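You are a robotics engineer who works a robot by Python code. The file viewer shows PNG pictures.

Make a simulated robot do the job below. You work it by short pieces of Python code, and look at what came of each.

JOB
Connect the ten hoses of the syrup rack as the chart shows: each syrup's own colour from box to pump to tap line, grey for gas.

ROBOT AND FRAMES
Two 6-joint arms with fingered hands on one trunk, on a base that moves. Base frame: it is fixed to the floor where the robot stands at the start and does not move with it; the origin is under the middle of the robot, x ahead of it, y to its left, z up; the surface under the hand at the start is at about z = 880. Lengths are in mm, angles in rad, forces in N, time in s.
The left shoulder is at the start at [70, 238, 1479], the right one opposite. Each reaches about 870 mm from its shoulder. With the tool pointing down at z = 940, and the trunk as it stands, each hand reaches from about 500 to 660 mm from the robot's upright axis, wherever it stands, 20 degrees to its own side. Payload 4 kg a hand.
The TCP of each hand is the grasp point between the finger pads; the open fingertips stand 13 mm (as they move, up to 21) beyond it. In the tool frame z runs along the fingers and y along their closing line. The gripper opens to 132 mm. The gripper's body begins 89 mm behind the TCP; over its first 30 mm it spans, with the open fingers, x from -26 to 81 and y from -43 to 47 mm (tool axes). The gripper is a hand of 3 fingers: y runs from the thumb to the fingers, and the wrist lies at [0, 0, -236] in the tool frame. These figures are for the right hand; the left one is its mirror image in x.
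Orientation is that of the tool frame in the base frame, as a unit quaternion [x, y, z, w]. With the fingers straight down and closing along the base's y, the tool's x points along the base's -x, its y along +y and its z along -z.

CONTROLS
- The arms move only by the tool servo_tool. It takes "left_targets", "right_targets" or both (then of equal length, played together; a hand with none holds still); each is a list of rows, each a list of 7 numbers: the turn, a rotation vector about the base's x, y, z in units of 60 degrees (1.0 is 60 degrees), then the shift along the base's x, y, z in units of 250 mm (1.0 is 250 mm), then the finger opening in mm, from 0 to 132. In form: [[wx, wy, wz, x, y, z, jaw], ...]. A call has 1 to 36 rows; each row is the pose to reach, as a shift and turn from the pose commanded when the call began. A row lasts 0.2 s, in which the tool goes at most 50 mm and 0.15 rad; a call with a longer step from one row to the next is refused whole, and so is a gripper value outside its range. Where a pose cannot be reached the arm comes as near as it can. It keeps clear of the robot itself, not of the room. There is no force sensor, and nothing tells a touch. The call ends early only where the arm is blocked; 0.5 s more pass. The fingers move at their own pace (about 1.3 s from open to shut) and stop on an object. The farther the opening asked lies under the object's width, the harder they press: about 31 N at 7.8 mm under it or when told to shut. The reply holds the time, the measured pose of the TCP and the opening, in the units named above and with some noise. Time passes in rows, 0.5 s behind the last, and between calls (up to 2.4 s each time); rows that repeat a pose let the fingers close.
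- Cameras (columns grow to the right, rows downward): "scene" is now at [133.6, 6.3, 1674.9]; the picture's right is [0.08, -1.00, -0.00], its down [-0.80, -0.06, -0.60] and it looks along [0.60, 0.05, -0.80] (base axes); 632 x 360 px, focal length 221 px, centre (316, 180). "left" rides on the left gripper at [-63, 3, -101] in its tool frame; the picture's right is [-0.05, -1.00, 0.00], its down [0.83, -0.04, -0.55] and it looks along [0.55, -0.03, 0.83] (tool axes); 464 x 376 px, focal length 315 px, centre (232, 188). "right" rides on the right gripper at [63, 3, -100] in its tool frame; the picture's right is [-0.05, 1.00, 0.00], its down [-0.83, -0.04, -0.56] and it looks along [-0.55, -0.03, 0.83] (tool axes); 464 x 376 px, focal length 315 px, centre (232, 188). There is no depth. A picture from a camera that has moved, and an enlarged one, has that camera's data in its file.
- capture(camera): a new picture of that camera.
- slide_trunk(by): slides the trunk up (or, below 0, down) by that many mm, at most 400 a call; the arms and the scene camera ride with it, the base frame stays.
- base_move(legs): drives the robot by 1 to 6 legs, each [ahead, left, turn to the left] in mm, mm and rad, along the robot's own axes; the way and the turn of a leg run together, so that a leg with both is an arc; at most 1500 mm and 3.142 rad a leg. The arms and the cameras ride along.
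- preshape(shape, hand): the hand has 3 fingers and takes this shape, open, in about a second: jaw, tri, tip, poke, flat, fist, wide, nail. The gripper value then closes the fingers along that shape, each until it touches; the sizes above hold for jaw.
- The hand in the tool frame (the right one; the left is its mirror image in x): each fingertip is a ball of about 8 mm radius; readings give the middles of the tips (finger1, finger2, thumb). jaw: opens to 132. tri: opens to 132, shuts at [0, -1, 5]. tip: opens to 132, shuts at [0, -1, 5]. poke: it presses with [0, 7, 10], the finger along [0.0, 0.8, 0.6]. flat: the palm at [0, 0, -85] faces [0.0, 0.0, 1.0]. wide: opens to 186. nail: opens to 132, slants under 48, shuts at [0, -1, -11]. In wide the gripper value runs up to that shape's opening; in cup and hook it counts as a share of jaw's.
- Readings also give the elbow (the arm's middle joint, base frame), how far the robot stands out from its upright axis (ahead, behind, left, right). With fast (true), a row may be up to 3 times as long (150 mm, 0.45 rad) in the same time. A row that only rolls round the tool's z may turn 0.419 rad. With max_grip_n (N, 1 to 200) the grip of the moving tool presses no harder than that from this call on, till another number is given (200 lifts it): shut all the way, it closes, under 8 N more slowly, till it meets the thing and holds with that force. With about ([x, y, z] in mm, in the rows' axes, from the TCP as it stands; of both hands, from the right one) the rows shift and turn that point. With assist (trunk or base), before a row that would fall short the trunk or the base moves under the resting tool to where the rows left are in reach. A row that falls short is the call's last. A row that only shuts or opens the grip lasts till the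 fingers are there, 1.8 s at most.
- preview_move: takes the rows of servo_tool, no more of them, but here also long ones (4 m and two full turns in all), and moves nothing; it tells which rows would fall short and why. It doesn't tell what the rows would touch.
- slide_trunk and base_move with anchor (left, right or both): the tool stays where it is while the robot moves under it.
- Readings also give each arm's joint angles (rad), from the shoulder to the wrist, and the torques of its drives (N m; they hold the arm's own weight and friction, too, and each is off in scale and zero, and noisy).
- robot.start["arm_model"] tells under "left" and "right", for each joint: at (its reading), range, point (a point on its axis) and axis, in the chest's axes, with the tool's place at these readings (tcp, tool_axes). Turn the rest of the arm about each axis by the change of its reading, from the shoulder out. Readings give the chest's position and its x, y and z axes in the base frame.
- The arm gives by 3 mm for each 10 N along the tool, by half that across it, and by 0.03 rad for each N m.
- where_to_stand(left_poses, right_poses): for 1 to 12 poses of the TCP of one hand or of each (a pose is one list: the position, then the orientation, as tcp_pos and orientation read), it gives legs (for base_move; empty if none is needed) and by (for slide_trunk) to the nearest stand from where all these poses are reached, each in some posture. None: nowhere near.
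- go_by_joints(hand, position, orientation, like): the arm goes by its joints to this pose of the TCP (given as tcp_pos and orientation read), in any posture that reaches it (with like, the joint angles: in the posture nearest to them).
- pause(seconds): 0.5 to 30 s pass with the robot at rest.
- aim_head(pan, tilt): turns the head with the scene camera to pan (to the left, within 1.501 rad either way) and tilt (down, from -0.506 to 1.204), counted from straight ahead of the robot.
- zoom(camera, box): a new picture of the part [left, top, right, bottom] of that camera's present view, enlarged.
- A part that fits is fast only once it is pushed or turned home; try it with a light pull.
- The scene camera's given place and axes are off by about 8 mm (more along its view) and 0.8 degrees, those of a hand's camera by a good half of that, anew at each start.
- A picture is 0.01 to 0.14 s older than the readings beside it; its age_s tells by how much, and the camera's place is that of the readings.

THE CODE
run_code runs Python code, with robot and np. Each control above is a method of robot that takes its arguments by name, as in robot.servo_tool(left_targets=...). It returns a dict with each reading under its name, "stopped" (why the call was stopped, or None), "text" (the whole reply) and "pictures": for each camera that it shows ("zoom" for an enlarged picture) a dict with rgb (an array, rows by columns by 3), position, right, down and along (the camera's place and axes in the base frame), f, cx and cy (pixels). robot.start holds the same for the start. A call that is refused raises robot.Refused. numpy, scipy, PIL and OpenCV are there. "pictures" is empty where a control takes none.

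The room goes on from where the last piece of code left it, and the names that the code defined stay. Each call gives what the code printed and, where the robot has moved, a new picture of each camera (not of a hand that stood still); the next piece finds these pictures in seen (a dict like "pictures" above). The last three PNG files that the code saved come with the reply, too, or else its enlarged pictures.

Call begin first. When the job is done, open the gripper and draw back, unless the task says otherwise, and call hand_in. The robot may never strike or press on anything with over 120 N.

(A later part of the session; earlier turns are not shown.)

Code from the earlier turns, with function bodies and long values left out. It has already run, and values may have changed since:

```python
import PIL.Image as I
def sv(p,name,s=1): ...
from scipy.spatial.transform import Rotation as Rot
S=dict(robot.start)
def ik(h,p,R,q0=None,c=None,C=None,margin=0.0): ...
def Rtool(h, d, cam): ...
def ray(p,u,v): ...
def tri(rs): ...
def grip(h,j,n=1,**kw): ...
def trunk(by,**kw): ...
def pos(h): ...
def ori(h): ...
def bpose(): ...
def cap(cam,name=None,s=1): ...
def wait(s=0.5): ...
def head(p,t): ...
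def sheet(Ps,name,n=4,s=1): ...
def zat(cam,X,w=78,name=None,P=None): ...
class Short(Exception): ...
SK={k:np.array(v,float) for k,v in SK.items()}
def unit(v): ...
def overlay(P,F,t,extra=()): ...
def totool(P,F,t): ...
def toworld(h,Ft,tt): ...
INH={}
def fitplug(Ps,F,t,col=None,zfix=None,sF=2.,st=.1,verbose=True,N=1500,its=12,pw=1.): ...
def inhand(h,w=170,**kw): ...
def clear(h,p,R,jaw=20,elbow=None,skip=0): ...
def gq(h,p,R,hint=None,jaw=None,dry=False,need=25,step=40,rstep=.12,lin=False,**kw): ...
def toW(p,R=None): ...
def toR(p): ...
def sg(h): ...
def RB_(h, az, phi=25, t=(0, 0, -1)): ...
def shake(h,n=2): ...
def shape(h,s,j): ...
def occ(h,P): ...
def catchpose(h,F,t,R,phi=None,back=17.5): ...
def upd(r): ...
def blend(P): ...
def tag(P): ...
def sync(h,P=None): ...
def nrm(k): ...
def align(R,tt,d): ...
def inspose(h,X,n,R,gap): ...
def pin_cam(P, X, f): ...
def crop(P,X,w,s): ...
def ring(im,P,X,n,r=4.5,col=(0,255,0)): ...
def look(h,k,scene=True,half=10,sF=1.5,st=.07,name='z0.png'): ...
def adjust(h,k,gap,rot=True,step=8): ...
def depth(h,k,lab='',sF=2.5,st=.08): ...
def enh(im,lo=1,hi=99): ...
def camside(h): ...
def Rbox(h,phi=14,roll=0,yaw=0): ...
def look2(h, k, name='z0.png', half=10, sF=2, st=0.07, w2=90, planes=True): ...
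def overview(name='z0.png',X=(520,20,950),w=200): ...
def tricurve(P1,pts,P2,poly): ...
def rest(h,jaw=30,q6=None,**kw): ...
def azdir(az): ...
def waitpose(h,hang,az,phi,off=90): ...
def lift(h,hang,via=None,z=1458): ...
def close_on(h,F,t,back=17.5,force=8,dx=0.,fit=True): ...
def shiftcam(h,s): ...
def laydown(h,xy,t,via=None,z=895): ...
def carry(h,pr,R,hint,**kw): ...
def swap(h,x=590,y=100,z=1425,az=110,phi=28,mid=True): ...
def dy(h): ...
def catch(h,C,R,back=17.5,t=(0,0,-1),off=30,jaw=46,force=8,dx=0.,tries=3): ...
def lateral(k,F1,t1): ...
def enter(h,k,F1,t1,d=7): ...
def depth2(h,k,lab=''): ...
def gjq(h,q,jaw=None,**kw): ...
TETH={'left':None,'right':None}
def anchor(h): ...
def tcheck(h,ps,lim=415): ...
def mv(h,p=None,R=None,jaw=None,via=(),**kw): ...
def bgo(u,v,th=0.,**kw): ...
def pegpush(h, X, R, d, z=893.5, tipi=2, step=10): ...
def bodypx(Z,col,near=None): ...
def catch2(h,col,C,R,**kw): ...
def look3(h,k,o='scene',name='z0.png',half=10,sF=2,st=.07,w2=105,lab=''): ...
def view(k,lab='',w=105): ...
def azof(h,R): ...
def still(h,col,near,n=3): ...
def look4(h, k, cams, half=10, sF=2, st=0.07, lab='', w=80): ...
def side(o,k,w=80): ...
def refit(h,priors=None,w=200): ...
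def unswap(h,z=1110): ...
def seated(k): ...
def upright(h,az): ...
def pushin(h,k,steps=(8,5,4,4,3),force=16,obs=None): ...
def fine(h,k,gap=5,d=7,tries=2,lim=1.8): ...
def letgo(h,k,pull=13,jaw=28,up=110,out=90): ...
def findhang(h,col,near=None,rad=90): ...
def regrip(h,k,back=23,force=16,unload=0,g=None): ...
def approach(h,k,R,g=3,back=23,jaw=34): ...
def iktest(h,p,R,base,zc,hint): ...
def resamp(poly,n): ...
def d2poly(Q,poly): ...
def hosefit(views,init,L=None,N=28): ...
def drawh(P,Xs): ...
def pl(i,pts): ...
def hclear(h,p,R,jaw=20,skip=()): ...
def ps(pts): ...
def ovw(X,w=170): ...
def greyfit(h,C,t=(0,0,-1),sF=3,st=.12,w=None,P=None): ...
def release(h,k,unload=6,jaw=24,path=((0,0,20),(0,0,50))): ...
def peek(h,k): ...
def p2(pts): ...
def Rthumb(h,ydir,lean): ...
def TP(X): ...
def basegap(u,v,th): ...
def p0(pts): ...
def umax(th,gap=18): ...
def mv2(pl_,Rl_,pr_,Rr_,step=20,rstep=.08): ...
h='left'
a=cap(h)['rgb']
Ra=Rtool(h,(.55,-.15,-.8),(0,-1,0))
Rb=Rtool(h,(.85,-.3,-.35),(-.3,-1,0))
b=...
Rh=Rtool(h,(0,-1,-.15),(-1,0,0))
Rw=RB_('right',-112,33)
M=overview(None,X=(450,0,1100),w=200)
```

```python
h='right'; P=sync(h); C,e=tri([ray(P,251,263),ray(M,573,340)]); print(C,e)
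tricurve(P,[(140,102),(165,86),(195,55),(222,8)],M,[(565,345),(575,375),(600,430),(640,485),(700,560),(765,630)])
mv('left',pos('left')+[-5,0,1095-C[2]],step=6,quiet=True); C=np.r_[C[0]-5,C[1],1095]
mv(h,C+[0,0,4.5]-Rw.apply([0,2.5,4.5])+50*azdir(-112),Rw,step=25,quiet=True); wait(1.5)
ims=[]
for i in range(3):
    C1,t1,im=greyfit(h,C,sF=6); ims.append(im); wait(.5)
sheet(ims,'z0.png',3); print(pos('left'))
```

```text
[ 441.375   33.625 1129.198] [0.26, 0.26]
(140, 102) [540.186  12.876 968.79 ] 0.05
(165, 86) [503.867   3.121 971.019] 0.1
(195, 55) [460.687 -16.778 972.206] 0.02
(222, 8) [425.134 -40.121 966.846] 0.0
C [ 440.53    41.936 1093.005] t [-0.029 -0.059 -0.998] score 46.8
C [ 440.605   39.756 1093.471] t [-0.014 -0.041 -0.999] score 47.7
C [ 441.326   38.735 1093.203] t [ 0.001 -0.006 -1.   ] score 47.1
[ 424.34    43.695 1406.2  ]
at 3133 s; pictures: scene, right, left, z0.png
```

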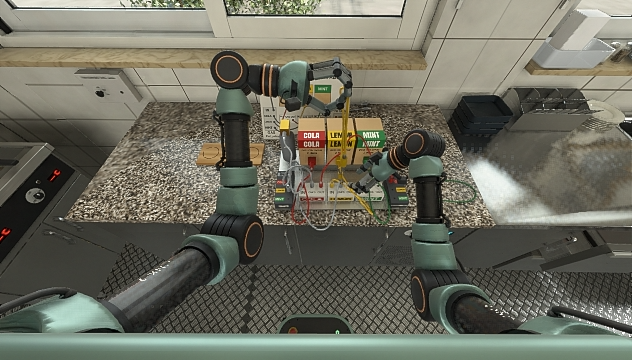

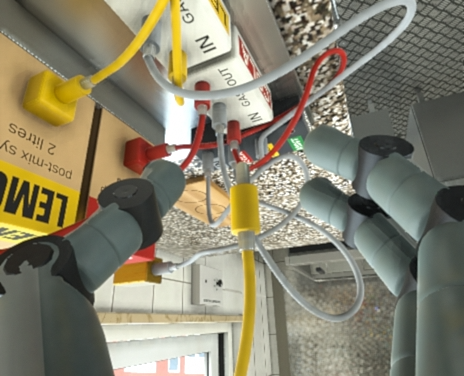

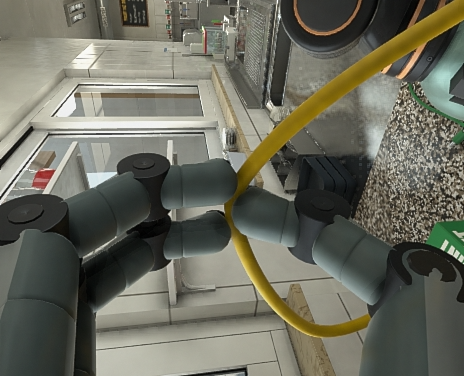

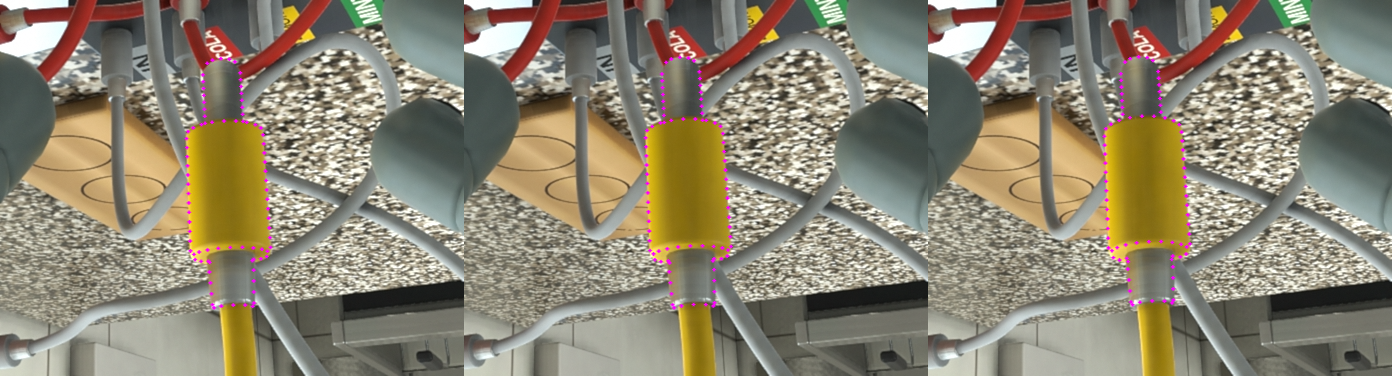

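```python
catch(h,np.array([441,40,1093.]),Rw,off=0,back=18)
print(pos('right'),pos('left'),S['clock'])
```

```text
plug F [ 441.397   39.675 1079.934] t [-0.022 -0.072 -0.997] score 47.8
 move [23.08  51.73  -1.364] t in tool [ 0.606 -0.006  0.796]
plug F [ 442.139   40.454 1079.876] t [-0.022 -0.063 -0.998] score 43.1
 move [-0.476  1.892 -0.092] t in tool [ 0.599 -0.003  0.801]
 try 0 dx 0.0 dy 7.2 9.3 [[12.1, 13.9, 5.2], [-12.2, 6.7, 3.8], [-0.4, -12.6, 2.6]]
plug F [ 440.793   36.613 1081.07 ] t [ 0.003 -0.106 -0.994] score 46.6
 move [-1.477 -3.676 -0.495] t in tool [ 0.623 -0.043  0.781]
plug F [ 440.439   37.023 1081.481] t [-0.013 -0.15  -0.989] score 47.2
 move [ 0.188  0.984 -0.024] t in tool [ 0.659 -0.044  0.751]
 try 1 dx -1.5 dy -3.3 9.3 [[11.7, 8.8, 5.1], [-12.2, 12.1, 5.4], [0.0, -14.0, 3.5]]
plug F [ 439.31    35.678 1081.257] t [-0.013 -0.153 -0.988] score 47.0
 move [-1.197 -0.328  0.841] t in tool [ 0.661 -0.046  0.749]
 try 2 dx -0.6750000000000003 dy -3.2 8.0 [[12.3, 9.6, 4.8], [-12.3, 12.8, 6.0], [-0.2, -13.4, 3.4]]
right in hand [ 6.95   1.446 22.702] [ 0.565 -0.042  0.824] world [ 440.027   42.263 1080.348] [ 0.03  -0.043 -0.999] score 27.6
[ 438.911   35.745 1103.197] [ 424.373   43.892 1406.2  ] 3151.2
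at 3151 s; pictures: scene, right, z0.png
```

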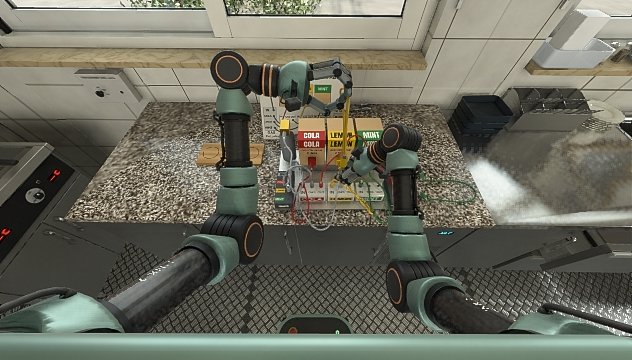

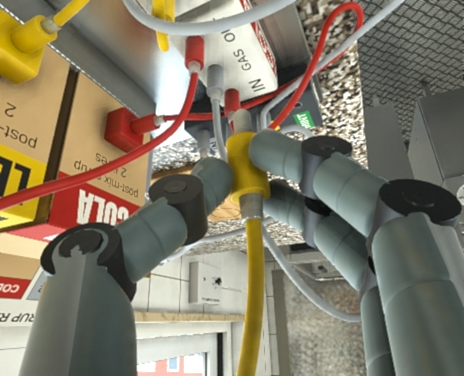

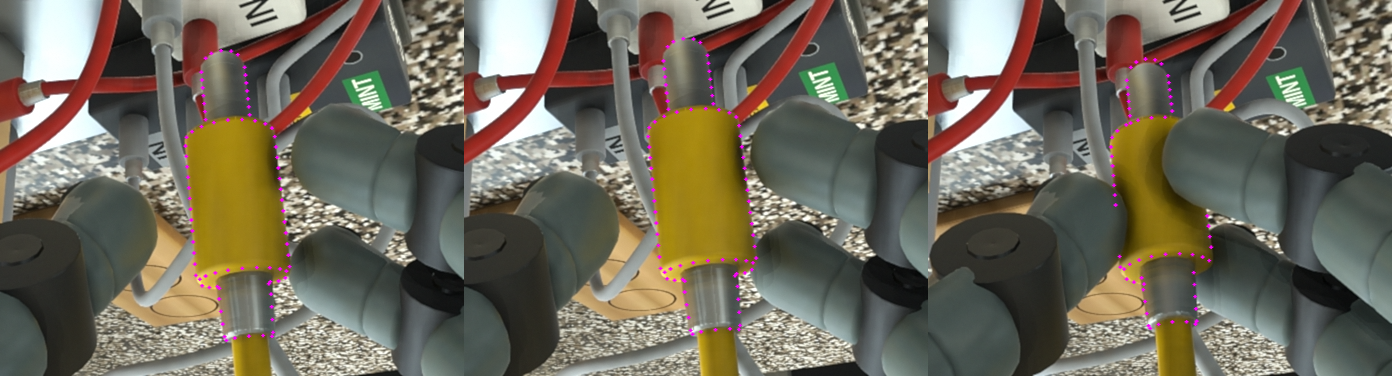

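```python
F,t=toworld(h,*INH[h])
catch(h,F-13*t+[0,-4,0],RB_(h,-112,28),off=0,back=17.5,dx=.1,tries=3,t=(0,-.12,-1))
print(pos('right'),pos('left'),S['clock'])
```

```text
plug F [ 440.123   37.259 1080.685] t [-0.006 -0.156 -0.988] score 47.6
 move [ 2.879  1.428 -1.211] t in tool [ 0.593 -0.053  0.803]
plug F [ 441.733   37.862 1080.447] t [-0.004 -0.157 -0.988] score 48.8
 move [ 0.558  0.527 -0.492] t in tool [ 0.593 -0.055  0.803]
 try 0 dx 0.1 dy 2.7 7.9 [[11.9, 14.0, 4.9], [-11.4, 11.3, 5.7], [0.1, -11.9, 3.8]]
plug F [ 441.778   37.754 1079.515] t [-0.012 -0.193 -0.981] score 47.6
 move [ 0.405  0.992 -0.276] t in tool [ 0.622 -0.061  0.78 ]
 try 1 dx -0.5749999999999998 dy 2.7 6.5 [[12.3, 12.3, 6.0], [-12.0, 9.6, 5.0], [0.4, -12.6, 4.5]]
plug F [ 443.449   39.403 1079.639] t [ 0.006 -0.142 -0.99 ] score 48.5
 move [ 1.105  0.314 -0.417] t in tool [ 0.579 -0.058  0.813]
 try 2 dx -1.25 dy 7.3 6.1 [[11.9, 13.3, 6.1], [-12.6, 6.0, 4.3], [-0.1, -12.3, 4.6]]
right in hand [ 9.278 -0.317 19.576] [ 0.539 -0.173  0.824] world [ 444.829   38.512 1078.355] [ 0.128 -0.146 -0.981] score 31.6
[ 444.134   37.679 1099.993] [ 424.011   42.938 1405.2  ] 3167.0
at 3167 s; pictures: scene, right, z0.png
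```

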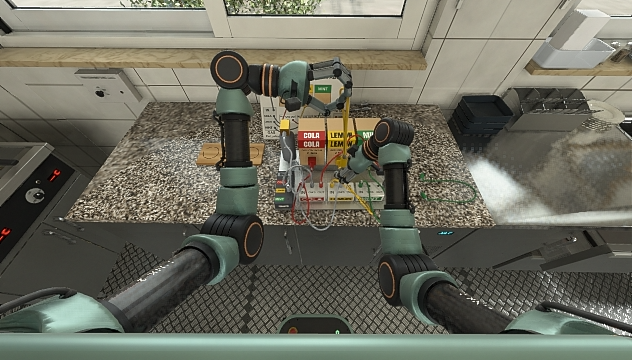

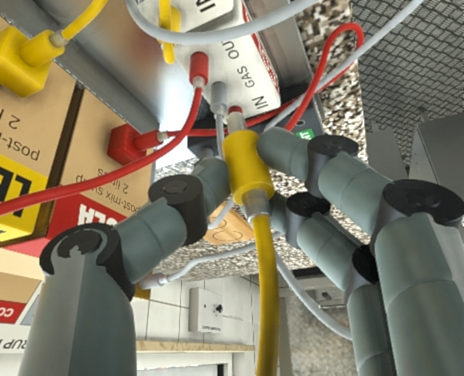

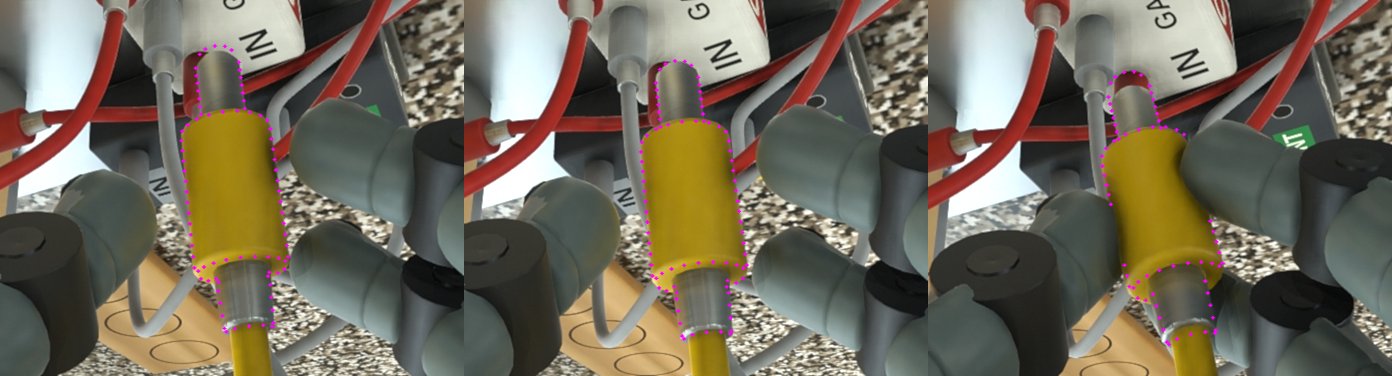

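```python
def recatch(h,R=None,back=17.5,dx=-.3,tries=4,force=8,lim=2.2):
    F,t=toworld(h,*INH[h]); R=ori(h) if R is None else R; ims=[]
    for k_ in range(tries):
        grip(h,20,n=3,max_grip_n=10); wait(1.2)
        for j in range(3):
            Fs=[];ts=[]
            for i in range(2):
                P=sync(h); Z=occ(h,zat(h,F-10*t,200,P=P)); a,b=fitplug([Z],F,t,sF=3,st=.1,N=2000,verbose=False); Fs.append(a); ts.append(b)
                if i==0: wait(.5)
            F=np.mean(Fs,0); t=unit(np.mean(ts,0)); tt=R.inv().apply(t)
            m=F-back*t-R.apply([-sg(h)*dx,2.5,4.5])-pos(h); print(' move',m,'spread',Fs[0]-Fs[1],'t',tt)
            if np.linalg.norm(m[:2])<.9 and abs(m[2])<1.5: break
            mv(h,pos(h)+m,R,step=5,quiet=True)
        grip(h,0,n=5,max_grip_n=force); d=dy(h); print(' try',k_,'dx',dx,'dy %.1f'%d,S[h+'_finger_gap'])
        if S[h+'_finger_gap']<2: raise Short('missed')
        if abs(d)<=lim: break
        dx-=float(np.clip(d*.15,-.8,.8))
    tt=unit([tt[0]*.85,0,tt[2]]); INH[h]=(np.array([-sg(h)*d*.4,2.,4.5])+back*tt,tt)
    sheet([overlay(Z,a,b),inhand(h,w=200,sF=2,st=.13)],'z0.png',2)
recatch(h); print(S['clock'])
```

```text
move [-1.328 -0.972  0.669] spread [-0.024 -0.26   0.155] t [ 0.581 -0.053  0.812]
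 move [-0.718 -0.933  0.924] spread [0.04  0.047 0.042] t [ 0.585 -0.053  0.81 ]
 move [0.089 0.233 0.05 ] spread [0.115 0.144 0.017] t [ 0.586 -0.054  0.808]
 try 0 dx -0.3 dy 1.4 6.8
right in hand [ 7.341  0.668 19.693] [ 0.432 -0.061  0.9  ] world [ 443.387   39.46  1081.356] [ 0.073  0.017 -0.997] score 33.6
3175.4
at 3175 s; pictures: scene, z0.png
```

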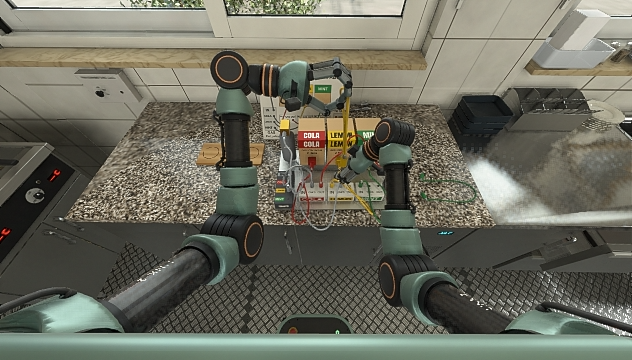

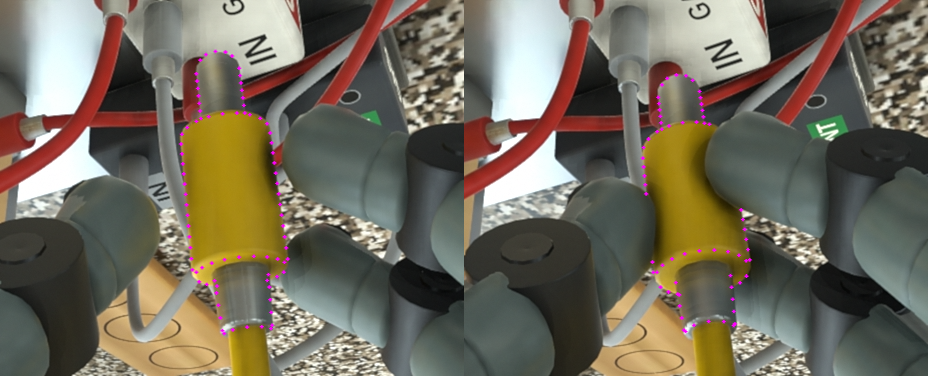

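```python
k='Lout'; n=nrm(k)
R=upright(h,-108); p,R=inspose(h,SK[k],n,R,12)
print(ik(h,p-[0,0,28],R),clear(h,p-[0,0,28],R,8),clear(h,p-[0,0,28],R,24),clear(h,p+[4,-12,22],R,8),hclear(h,p,R,8,skip=('yL',)))
mv2([455,55,1365],None,p+[4,-14,90],R,step=16)
mv2([465,65,1290],None,p+[4,-12,22],R,step=12)
mv2([465,70,1255],None,p,R,step=8)
F1,t1=look3(h,k); print(dy(h),S['clock']); I.fromarray(ovw((480,0,1050),200)).save('z1.png')
```

```text
(array([ 0.732,  0.007,  0.   ,  0.642,  0.465, -1.328, -2.955]), np.float64(4.553009983118456e-12)) (3.6, 'pumps', 0) (4.1, 'pumps', 0) (24.4, 'f_Min', 0) {}
 hole (array([-0.178,  0.174,  0.   ]), np.float64(4.44), 72) 
 hole (array([-0.814, -2.878,  0.   ]), np.float64(4.23), 36) 
 right in hand [ 6.226  0.819 22.004] [ 0.435 -0.065  0.898] score 35.4 | tip-hole [ 0.037  2.403 11.378] tilt [0.007 0.001 0.   ]
1.4000000000000004 3182.9
at 3183 s; pictures: scene, right, left, z0.png, z1.png
```

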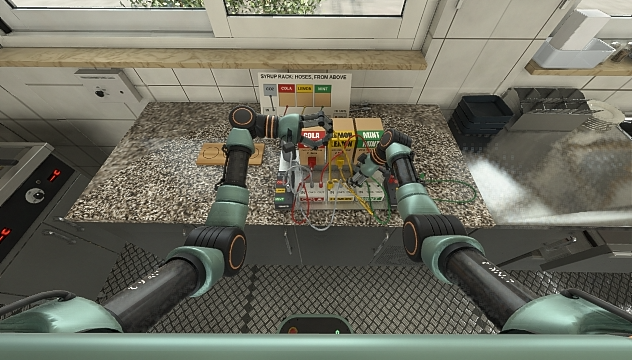

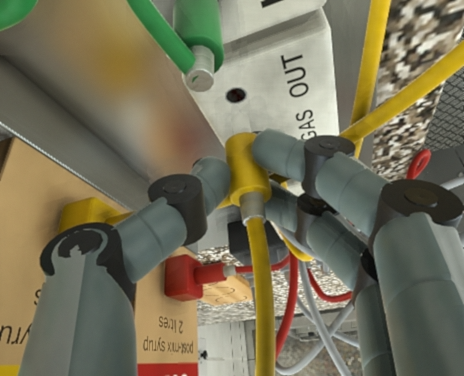

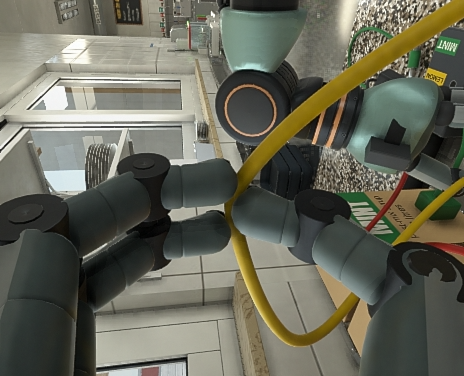

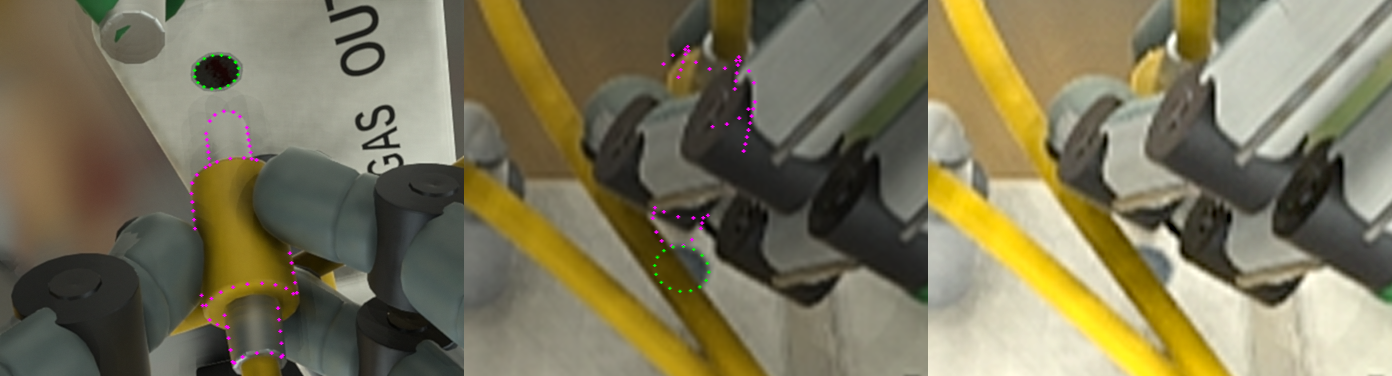

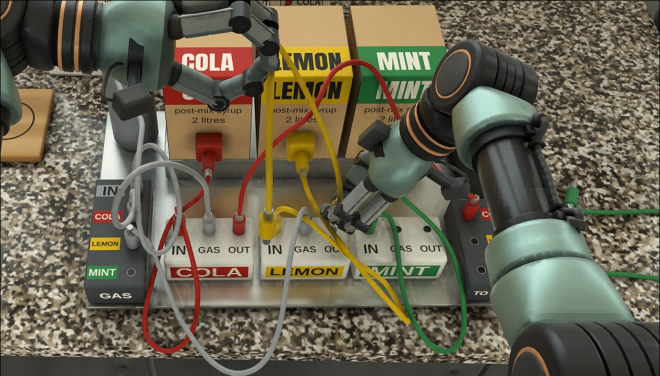

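```python
mv('left',pos('left')+[0,0,-22],step=8,quiet=True)
look(h,k,scene=False)
t0=np.array(S[h+'_joint torques']); fine(h,k,gap=4); print(np.array(S[h+'_joint torques'])-t0)
```

```text
hole (array([-0.232,  0.008,  0.   ]), np.float64(4.45), 72) 
right in hand [ 6.431  0.891 21.396] [ 0.423 -0.064  0.904] score 26.4 | tip-hole [-0.072  2.149 11.854] tilt [0.009 0.013 0.   ]
hole (array([-0.515,  0.701,  0.   ]), np.float64(4.47), 54) 
right in hand [ 6.276  0.838 22.12 ] [ 0.435 -0.063  0.898] score 28.8 | tip-hole [0.489 0.463 3.037] tilt [-0.006 -0.015  0.   ]
entered front face above socket 12.8 lateral [ 0.086 -0.216  0.   ] tilt [0.004 0.061 0.002] in hand [ 5.699  1.167 20.534] score 29.8 7.0 [[12.5, 11.8, 5.1], [-12.0, 10.4, 5.0], [0.2, -12.8, 3.9]] tcp [504.82  -19.686 967.443]
[14.75, 0.13, 0.46, 5.11, 0.07, 0.06, -0.04]
-1.0 1.4000000000000004 3187.5
[-0.77  0.3   0.02 -0.67 -0.29  0.09 -0.03]
at 3187 s; pictures: scene, right, left, z0.png
```

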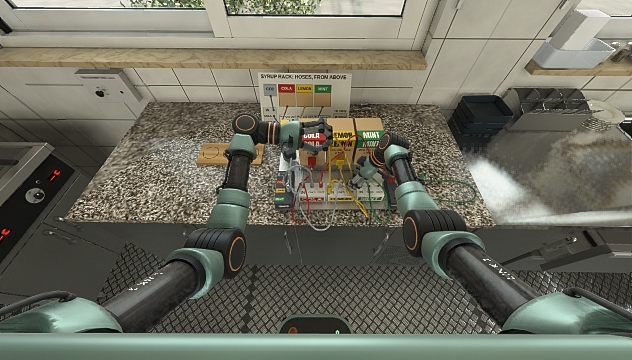

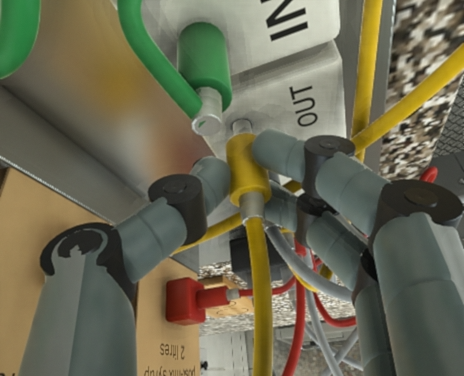

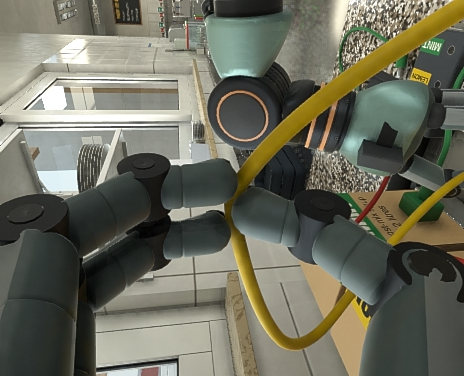

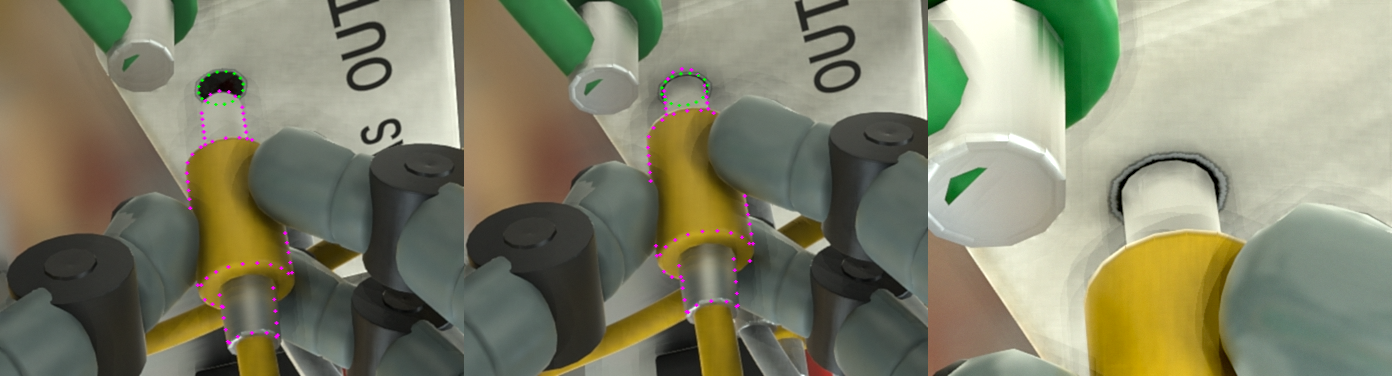

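```python
ims=pushin(h,k,steps=(6,4,4,3,3,2)); ims.append(depth(h,k,'pushed')); sheet(ims,'z0.png',4)
```

```text
cmd 6 moved 5.4 dtau [-1.6  0.2 -0.4] dy 1.4 7.0
cmd 10 moved 7.5 dtau [-3.1  0.8 -2.1] dy 2.8 7.6
cmd 14 moved 8.3 dtau [-5.4  0.4 -3.4] dy 2.8 8.1
cmd 17 moved 9.5 dtau [-6.4  2.  -3.8] dy 2.8 8.5
cmd 20 moved 13.8 dtau [-6.1  1.6 -2.8] dy 4.0 8.3
cmd 22 moved 14.0 dtau [-6.8  2.  -4.2] dy 3.5 8.4
pushed front face above socket 0.6 lateral [-0.465  0.196  0.   ] tilt [-0.045  0.031  0.001] in hand [ 5.803  4.201 19.075] score 23.4 8.4 [[11.7, 12.8, 4.2], [-12.1, 9.3, 5.4], [0.0, -10.3, 3.6]] tcp [507.211 -19.427 953.745]
at 3193 s; pictures: scene, right, z0.png
```

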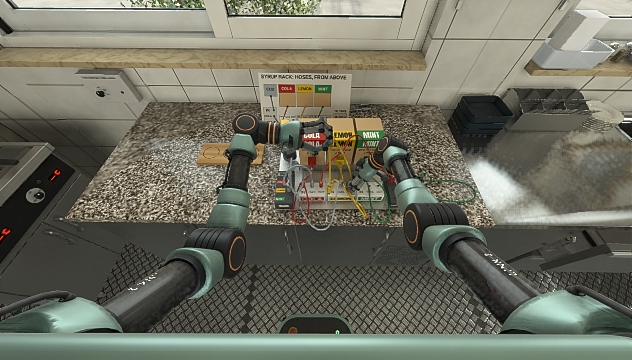

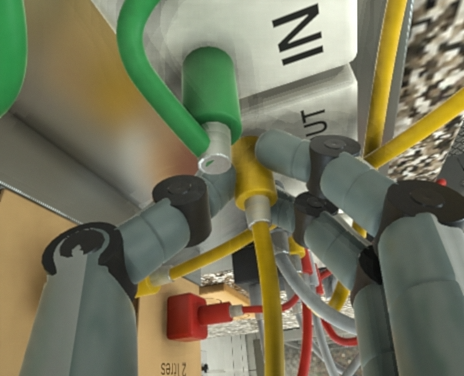

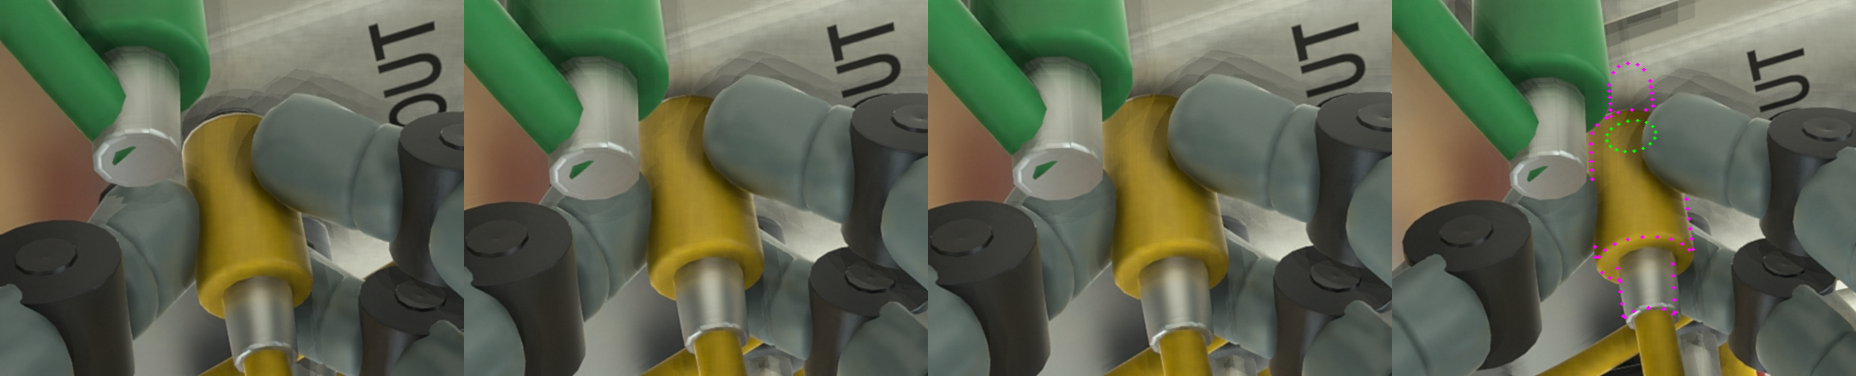

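```python
ims=release(h,k,unload=8,path=((0,-2,22),(-2,-12,55),(-25,-35,100)))
TETH['left']=None
Rw=RB_(h,-102,35)
mv(h,[395,-50,1110],Rw,jaw=46,via=[([450,-60,1085],None,None)],step=20,quiet=True)
Rh=ori('left'); ax=Rh.apply([0,0,1]); Rn=Rot.from_rotvec(ax*np.radians(15))*Rh; print(Rn.apply([-1,0,0]))
try: mv('left',pos('left')+[0,-18,-5],Rn,step=4,rstep=.04,quiet=True)
except Short as ex: print(ex)
wait(1.5); M=overview(None,X=(420,40,1100),w=150); sv(M,'z1.png'); print(pos('left')); sheet(ims,'z0.png',3)
```

```text
[-0.966  0.04  -0.255]
[ 464.452   50.803 1225.1  ]
at 3208 s; pictures: scene, right, left, z1.png, z0.png
```

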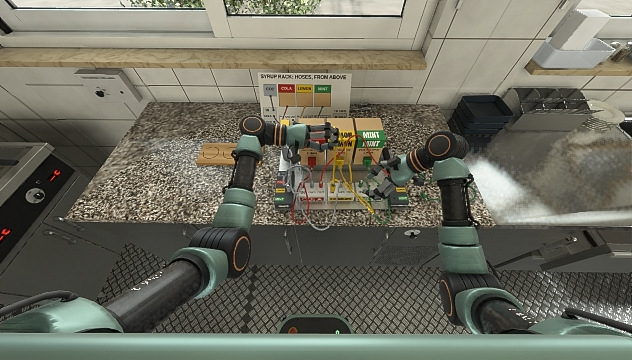

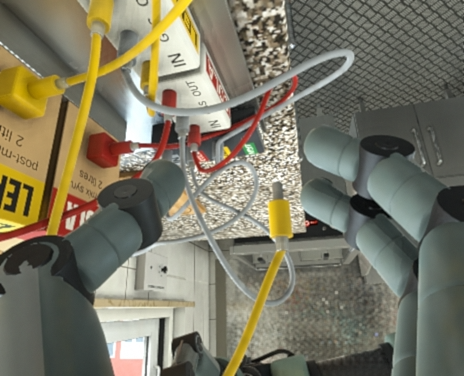

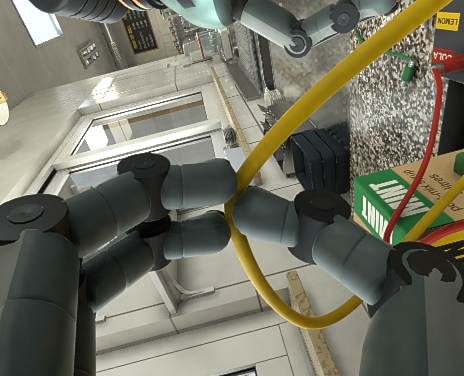

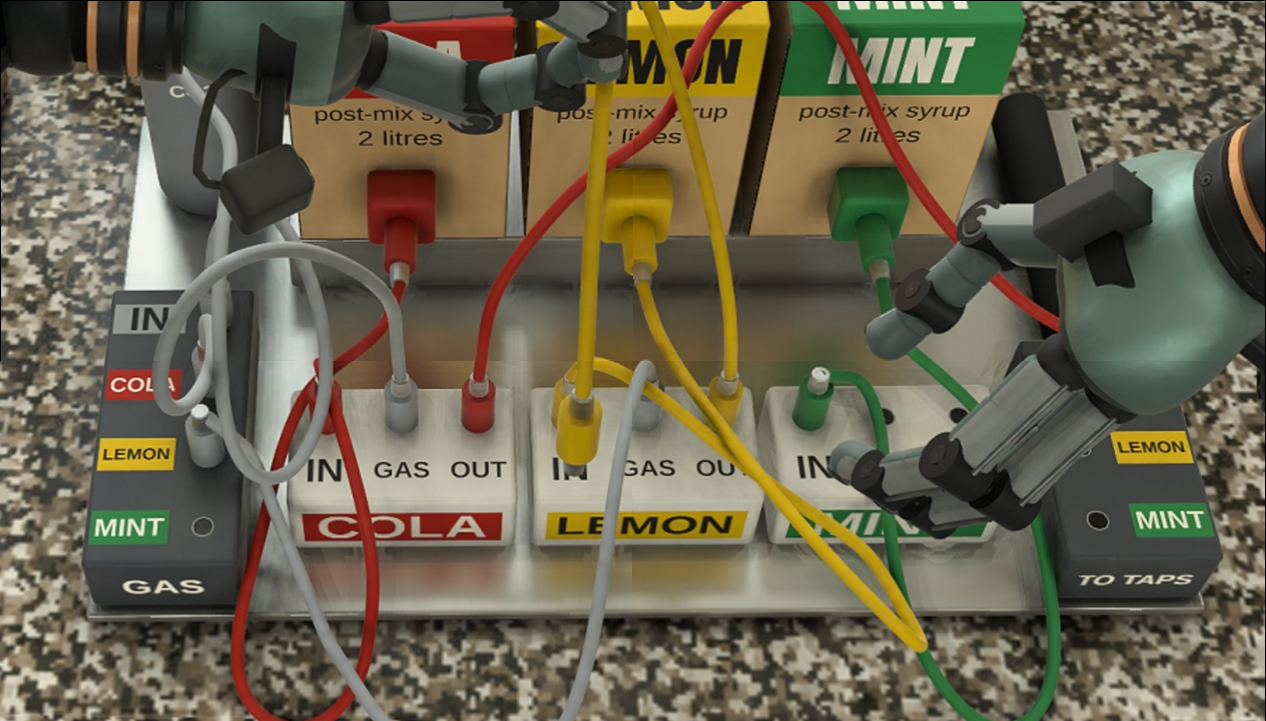

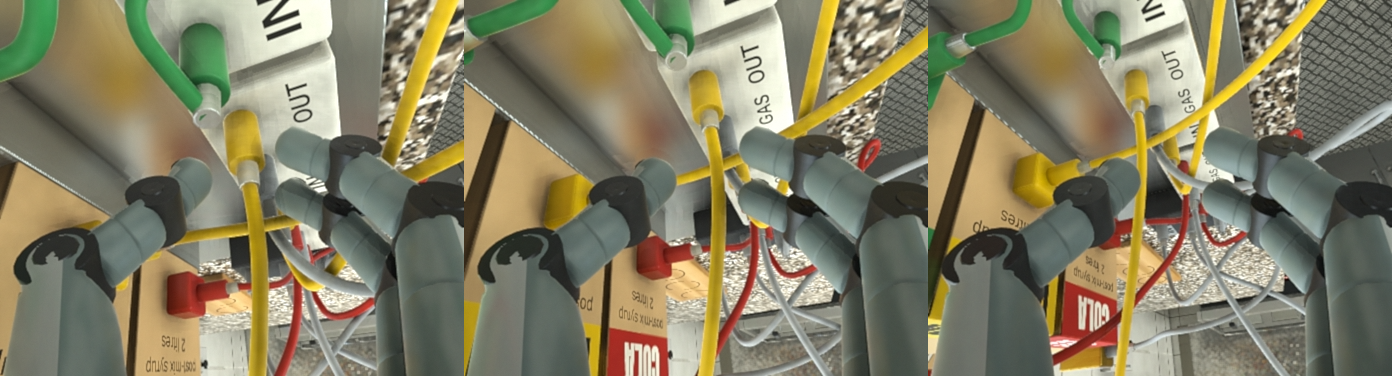

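```python
P=sync(h); C,e=tri([ray(P,280,219),ray(M,578,430)]); print(C,e)
pc=C+[0,0,4.5]-Rw.apply([0,2.5,4.5]); print(ik(h,pc,Rw),toR(pc-236*Rw.apply([0,0,1])))
mv(h,pc+45*azdir(-102),Rw,step=20,quiet=True); wait(.5)
C1,t1,im=greyfit(h,C,sF=5)
def catch3(h,C,t,R,**kw):
    F=C+13*t; mv(h,F-17.5*t-R.apply([0,2.5,4.5]),R,jaw=40,step=12,quiet=True)
    INH[h]=totool(sync(h),F,t); recatch(h,R,**kw)
if fitplug.score>25: catch3(h,C1,t1,Rw)
else: I.fromarray(im).save('z0.png')
print(S['clock'])
```

```text
[ 392.368   61.55  1094.422] [0.24, 0.24]
(array([ 0.3  , -0.139,  0.   ,  1.731,  0.477, -1.844, -2.73 ]), np.float64(2.0565728270777696e-13)) [ 490.117 -193.357 1295.929]
C [ 392.629   64.291 1093.527] t [-0.009 -0.105 -0.994] score 45.5
 move [-0.003  1.532  0.185] spread [ 0.16  -0.023  0.028] t [ 0.663 -0.005  0.748]
 move [ 0.368  0.503 -1.276] spread [-0.097 -0.18   0.127] t [ 0.648 -0.007  0.762]
 try 0 dx -0.3 dy 8.7 6.3
 move [ 0.235 -0.376 -1.666] spread [-0.066 -0.451  0.133] t [ 0.645 -0.005  0.764]
 move [-0.111  0.735  0.659] spread [ 0.03   0.109 -0.17 ] t [ 0.626 -0.003  0.78 ]
 try 1 dx -1.1 dy 3.1 6.0
 move [-0.193  0.508  0.399] spread [-0.133  0.04  -0.087] t [ 0.628 -0.002  0.778]
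 try 2 dx -1.5650000000000004 dy 0.7 9.0
right in hand [ 6.806  1.901 19.046] [ 0.513 -0.039  0.858] world [ 393.484   68.703 1081.031] [ 0.052  0.059 -0.997] score 26.9
3232.2
at 3232 s; pictures: scene, right, z0.png
```

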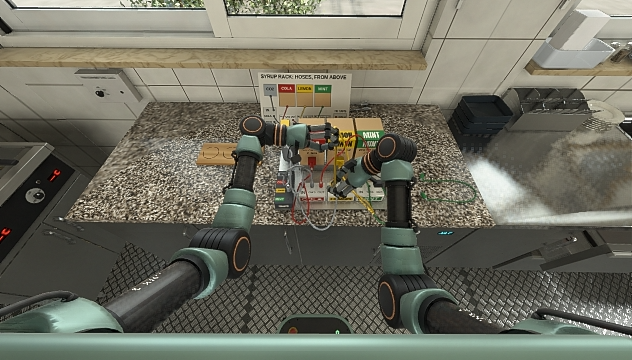

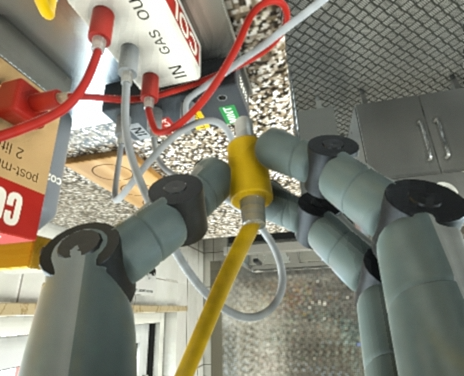

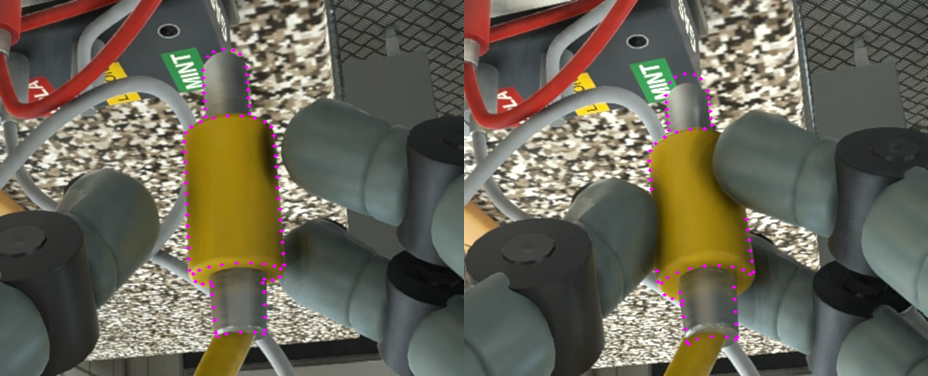

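```python
bgo(-105,-25); print(pos('left'),pos('right'))
mv2([552,-108,1172],Rh,[470,-195,1078],RB_(h,-112,31),step=14)
a=ovw((500,-100,1050),200)
grip('left',60,1); mv('left',pos('left')+[-10,85,25],step=20,quiet=True)
TETH[h]=SK['Lout']+[0,0,36]
b=ovw((500,-100,1050),200); sheet([a,b],'z1.png',2); I.fromarray(refit(h)).save('z0.png')
```

```text
base [-103.831  -22.045    0.   ] 
[ 483.035  -93.307 1226.1  ] [ 413.541  -82.039 1099.5  ]
Traceback (most recent call last):
  File "code395", line 2, in <module>
    mv2([552,-108,1172],Rh,[470,-195,1078],RB_(h,-112,31),step=14)
    ~~~^^^^^^^^^^^^^^^^^^^^^^^^^^^^^^^^^^^^^^^^^^^^^^^^^^^^^^^^^^^
  File "code364", line 10, in mv2
    if 'fall short' in t: raise Short(t[:400])
                          ^^^^^^^^^^^^^^^^^^^^
Short: left hand would fall short: row 10 (row 10: the arm is stretched; short by 9.0 mm and 0.035 rad; the last pose is in reach with the trunk moved by -50.0 mm; with assist the robot looks for a place from which the rows are in reach)
left fingertips at the last pose, as now bent (base frame): [[548.0, -7.0, 1179.0], [572.0, -5.0, 1179.0], [559.0, -3.0, 1163.0]]
right fingertips at the last pose, as n
at 3234 s; pictures: scene, right, left
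```

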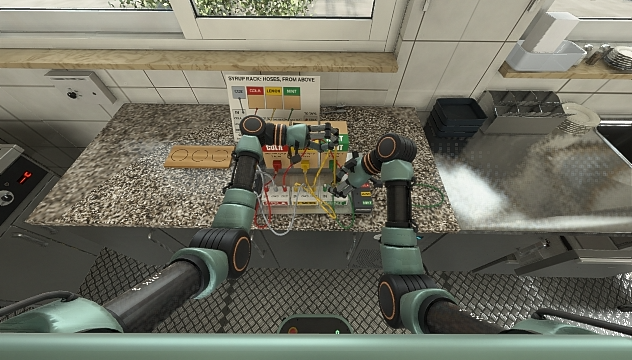

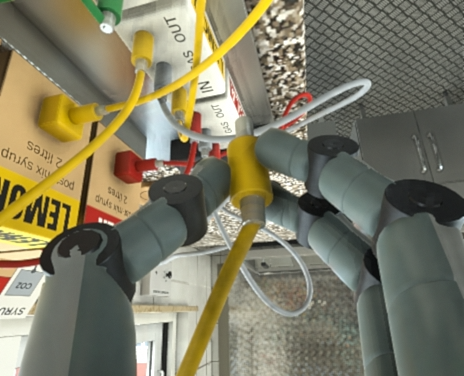

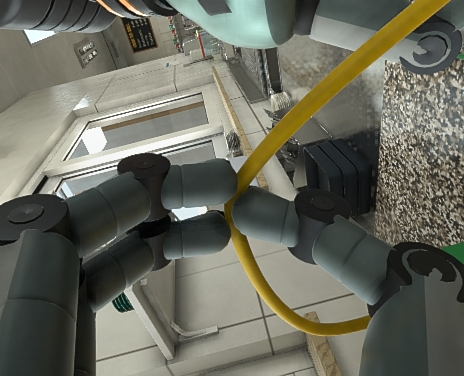

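```python
bgo(-60,-25)
mv2([556,-108,1172],Rh,[474,-195,1078],RB_(h,-112,31),step=14)
a=ovw((500,-100,1050),200)
grip('left',60,1); mv('left',pos('left')+[-10,85,25],step=20,quiet=True)
TETH[h]=SK['Lout']+[0,0,36]
b=ovw((500,-100,1050),200); sheet([a,b],'z1.png',2); I.fromarray(refit(h)).save('z0.png')
```

```text
base [-58.309 -22.022  -0.001] 
right refit [ 6.332  1.665 18.761] [ 0.394 -0.066  0.917] world t [ 0.117  0.102 -0.988] score 30.7 dy 1.2 8.2 3241.8
at 3242 s; pictures: scene, right, left, z1.png, z0.png
```

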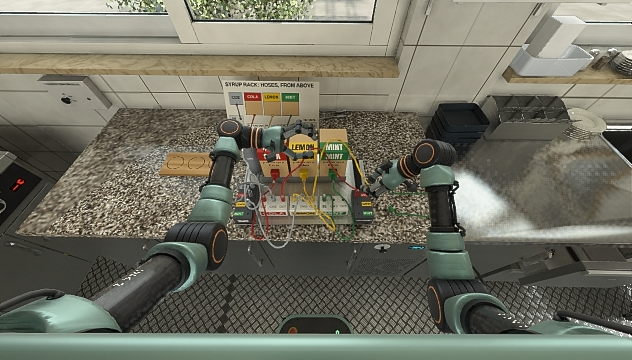

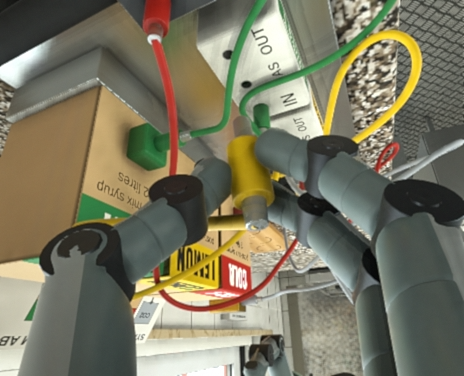

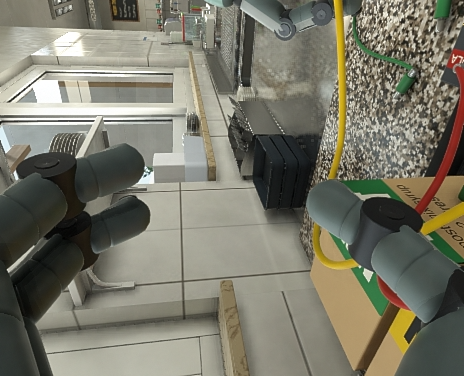

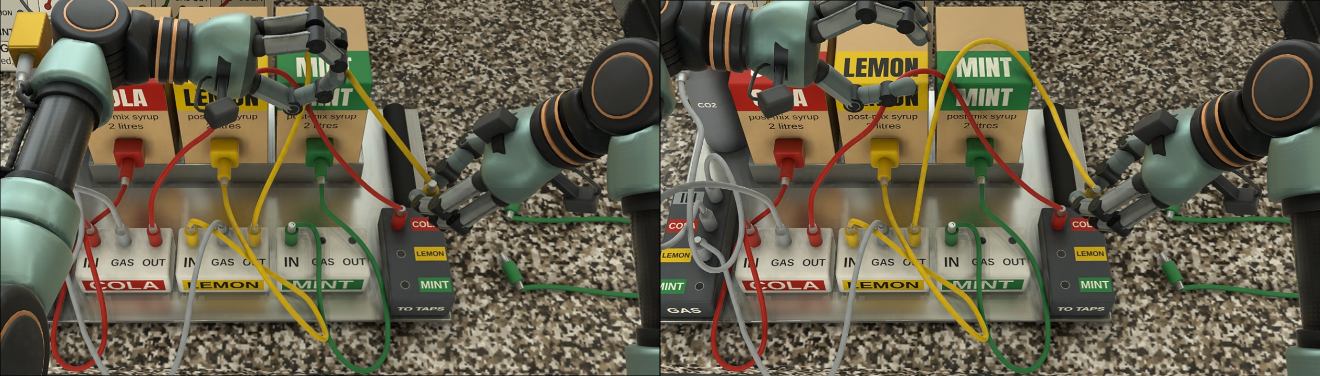

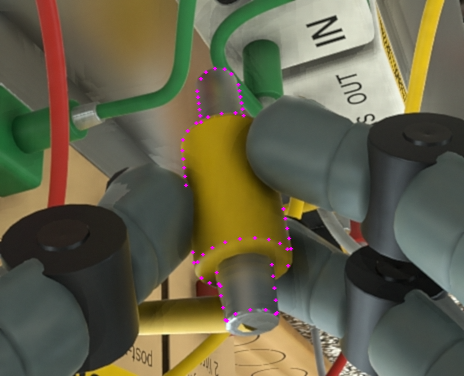

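```python
import inspect, datetime
print(pos('right'),pos('left'),bpose())
print(INH)
```

```text
[ 471.564 -193.676 1081.295] [ 542.553  -22.015 1198.8  ] [-58.589 -21.874  -0.001]
{'left': (array([-5.244,  3.593, 17.957]), array([-0.288,  0.019,  0.957])), 'right': (array([ 6.332,  1.665, 18.761]), array([ 0.394, -0.066,  0.917]))}
at 3242 s; pictures: none, as the robot has not moved
```

```python
h='right'; k='tL'; n=nrm(k)
print(TETH)
for az in (-110,-120,-135):
    R=upright(h,az); p,R=inspose(h,SK[k],n,R,12)
    print(az,p,R.apply([0,0,1]),iktest(h,p,R) if False else ik(h,p,R,q0=np.array(S[h+'_joint angles'])))
Z=ovw(np.array([480,-150,1010.]),420)
sheet([Z['rgb'] if isinstance(Z,dict) else Z, cap('right')['rgb']],'z0.png',2)
```

```text
{'left': None, 'right': array([503.8, -16.1, 969.7])}
-110 [ 492.411 -189.937  976.084] [ 0.067  0.394 -0.917] (array([ 0.384,  0.045,  0.   ,  1.289,  0.447, -1.603, -2.793]), np.float64(1.3591093672653676e-13))
-120 [ 491.953 -190.302  976.084] [ 0.134  0.376 -0.917] (array([ 0.328,  0.038,  0.   ,  1.371,  0.423, -1.557, -2.619]), np.float64(6.044615145240743e-12))
-135 [ 491.165 -190.686  976.084] [ 0.227  0.328 -0.917] (array([ 0.253,  0.013,  0.   ,  1.475,  0.349, -1.49 , -2.36 ]), np.float64(4.0717924474942023e-13))
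at 3242 s; pictures: z0.png
```

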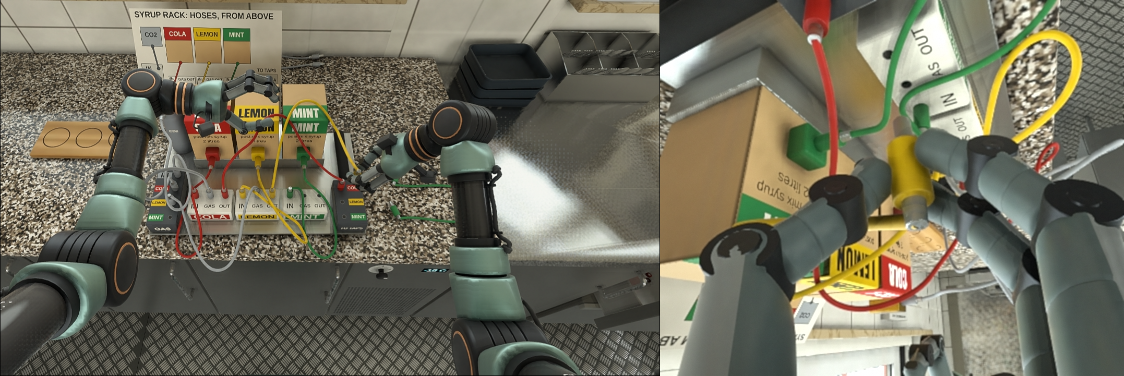

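```python
R=upright(h,-125); p,R=inspose(h,SK[k],n,R,12)
mv(h,p+[-8,-6,45],R,step=12,quiet=True)
a=cap(h)['rgb']
mv(h,p,R,step=10,quiet=True)
look3(h,k); print(dy(h),S['clock'])
sheet([a,cap(h)['rgb']],'z1.png',2)
```

```text
hole (array([-0.781,  0.673,  0.   ]), np.float64(4.52), 72) 
 hole (array([-0.6  , -2.397,  0.   ]), np.float64(3.95), 40) 
 right in hand [ 5.479  1.739 19.524] [ 0.354 -0.063  0.933] score 32.4 | tip-hole [ 2.431  1.103 10.706] tilt [0.025 0.036 0.001]
1.1999999999999993 3244.6
at 3245 s; pictures: scene, right, z0.png, z1.png
```

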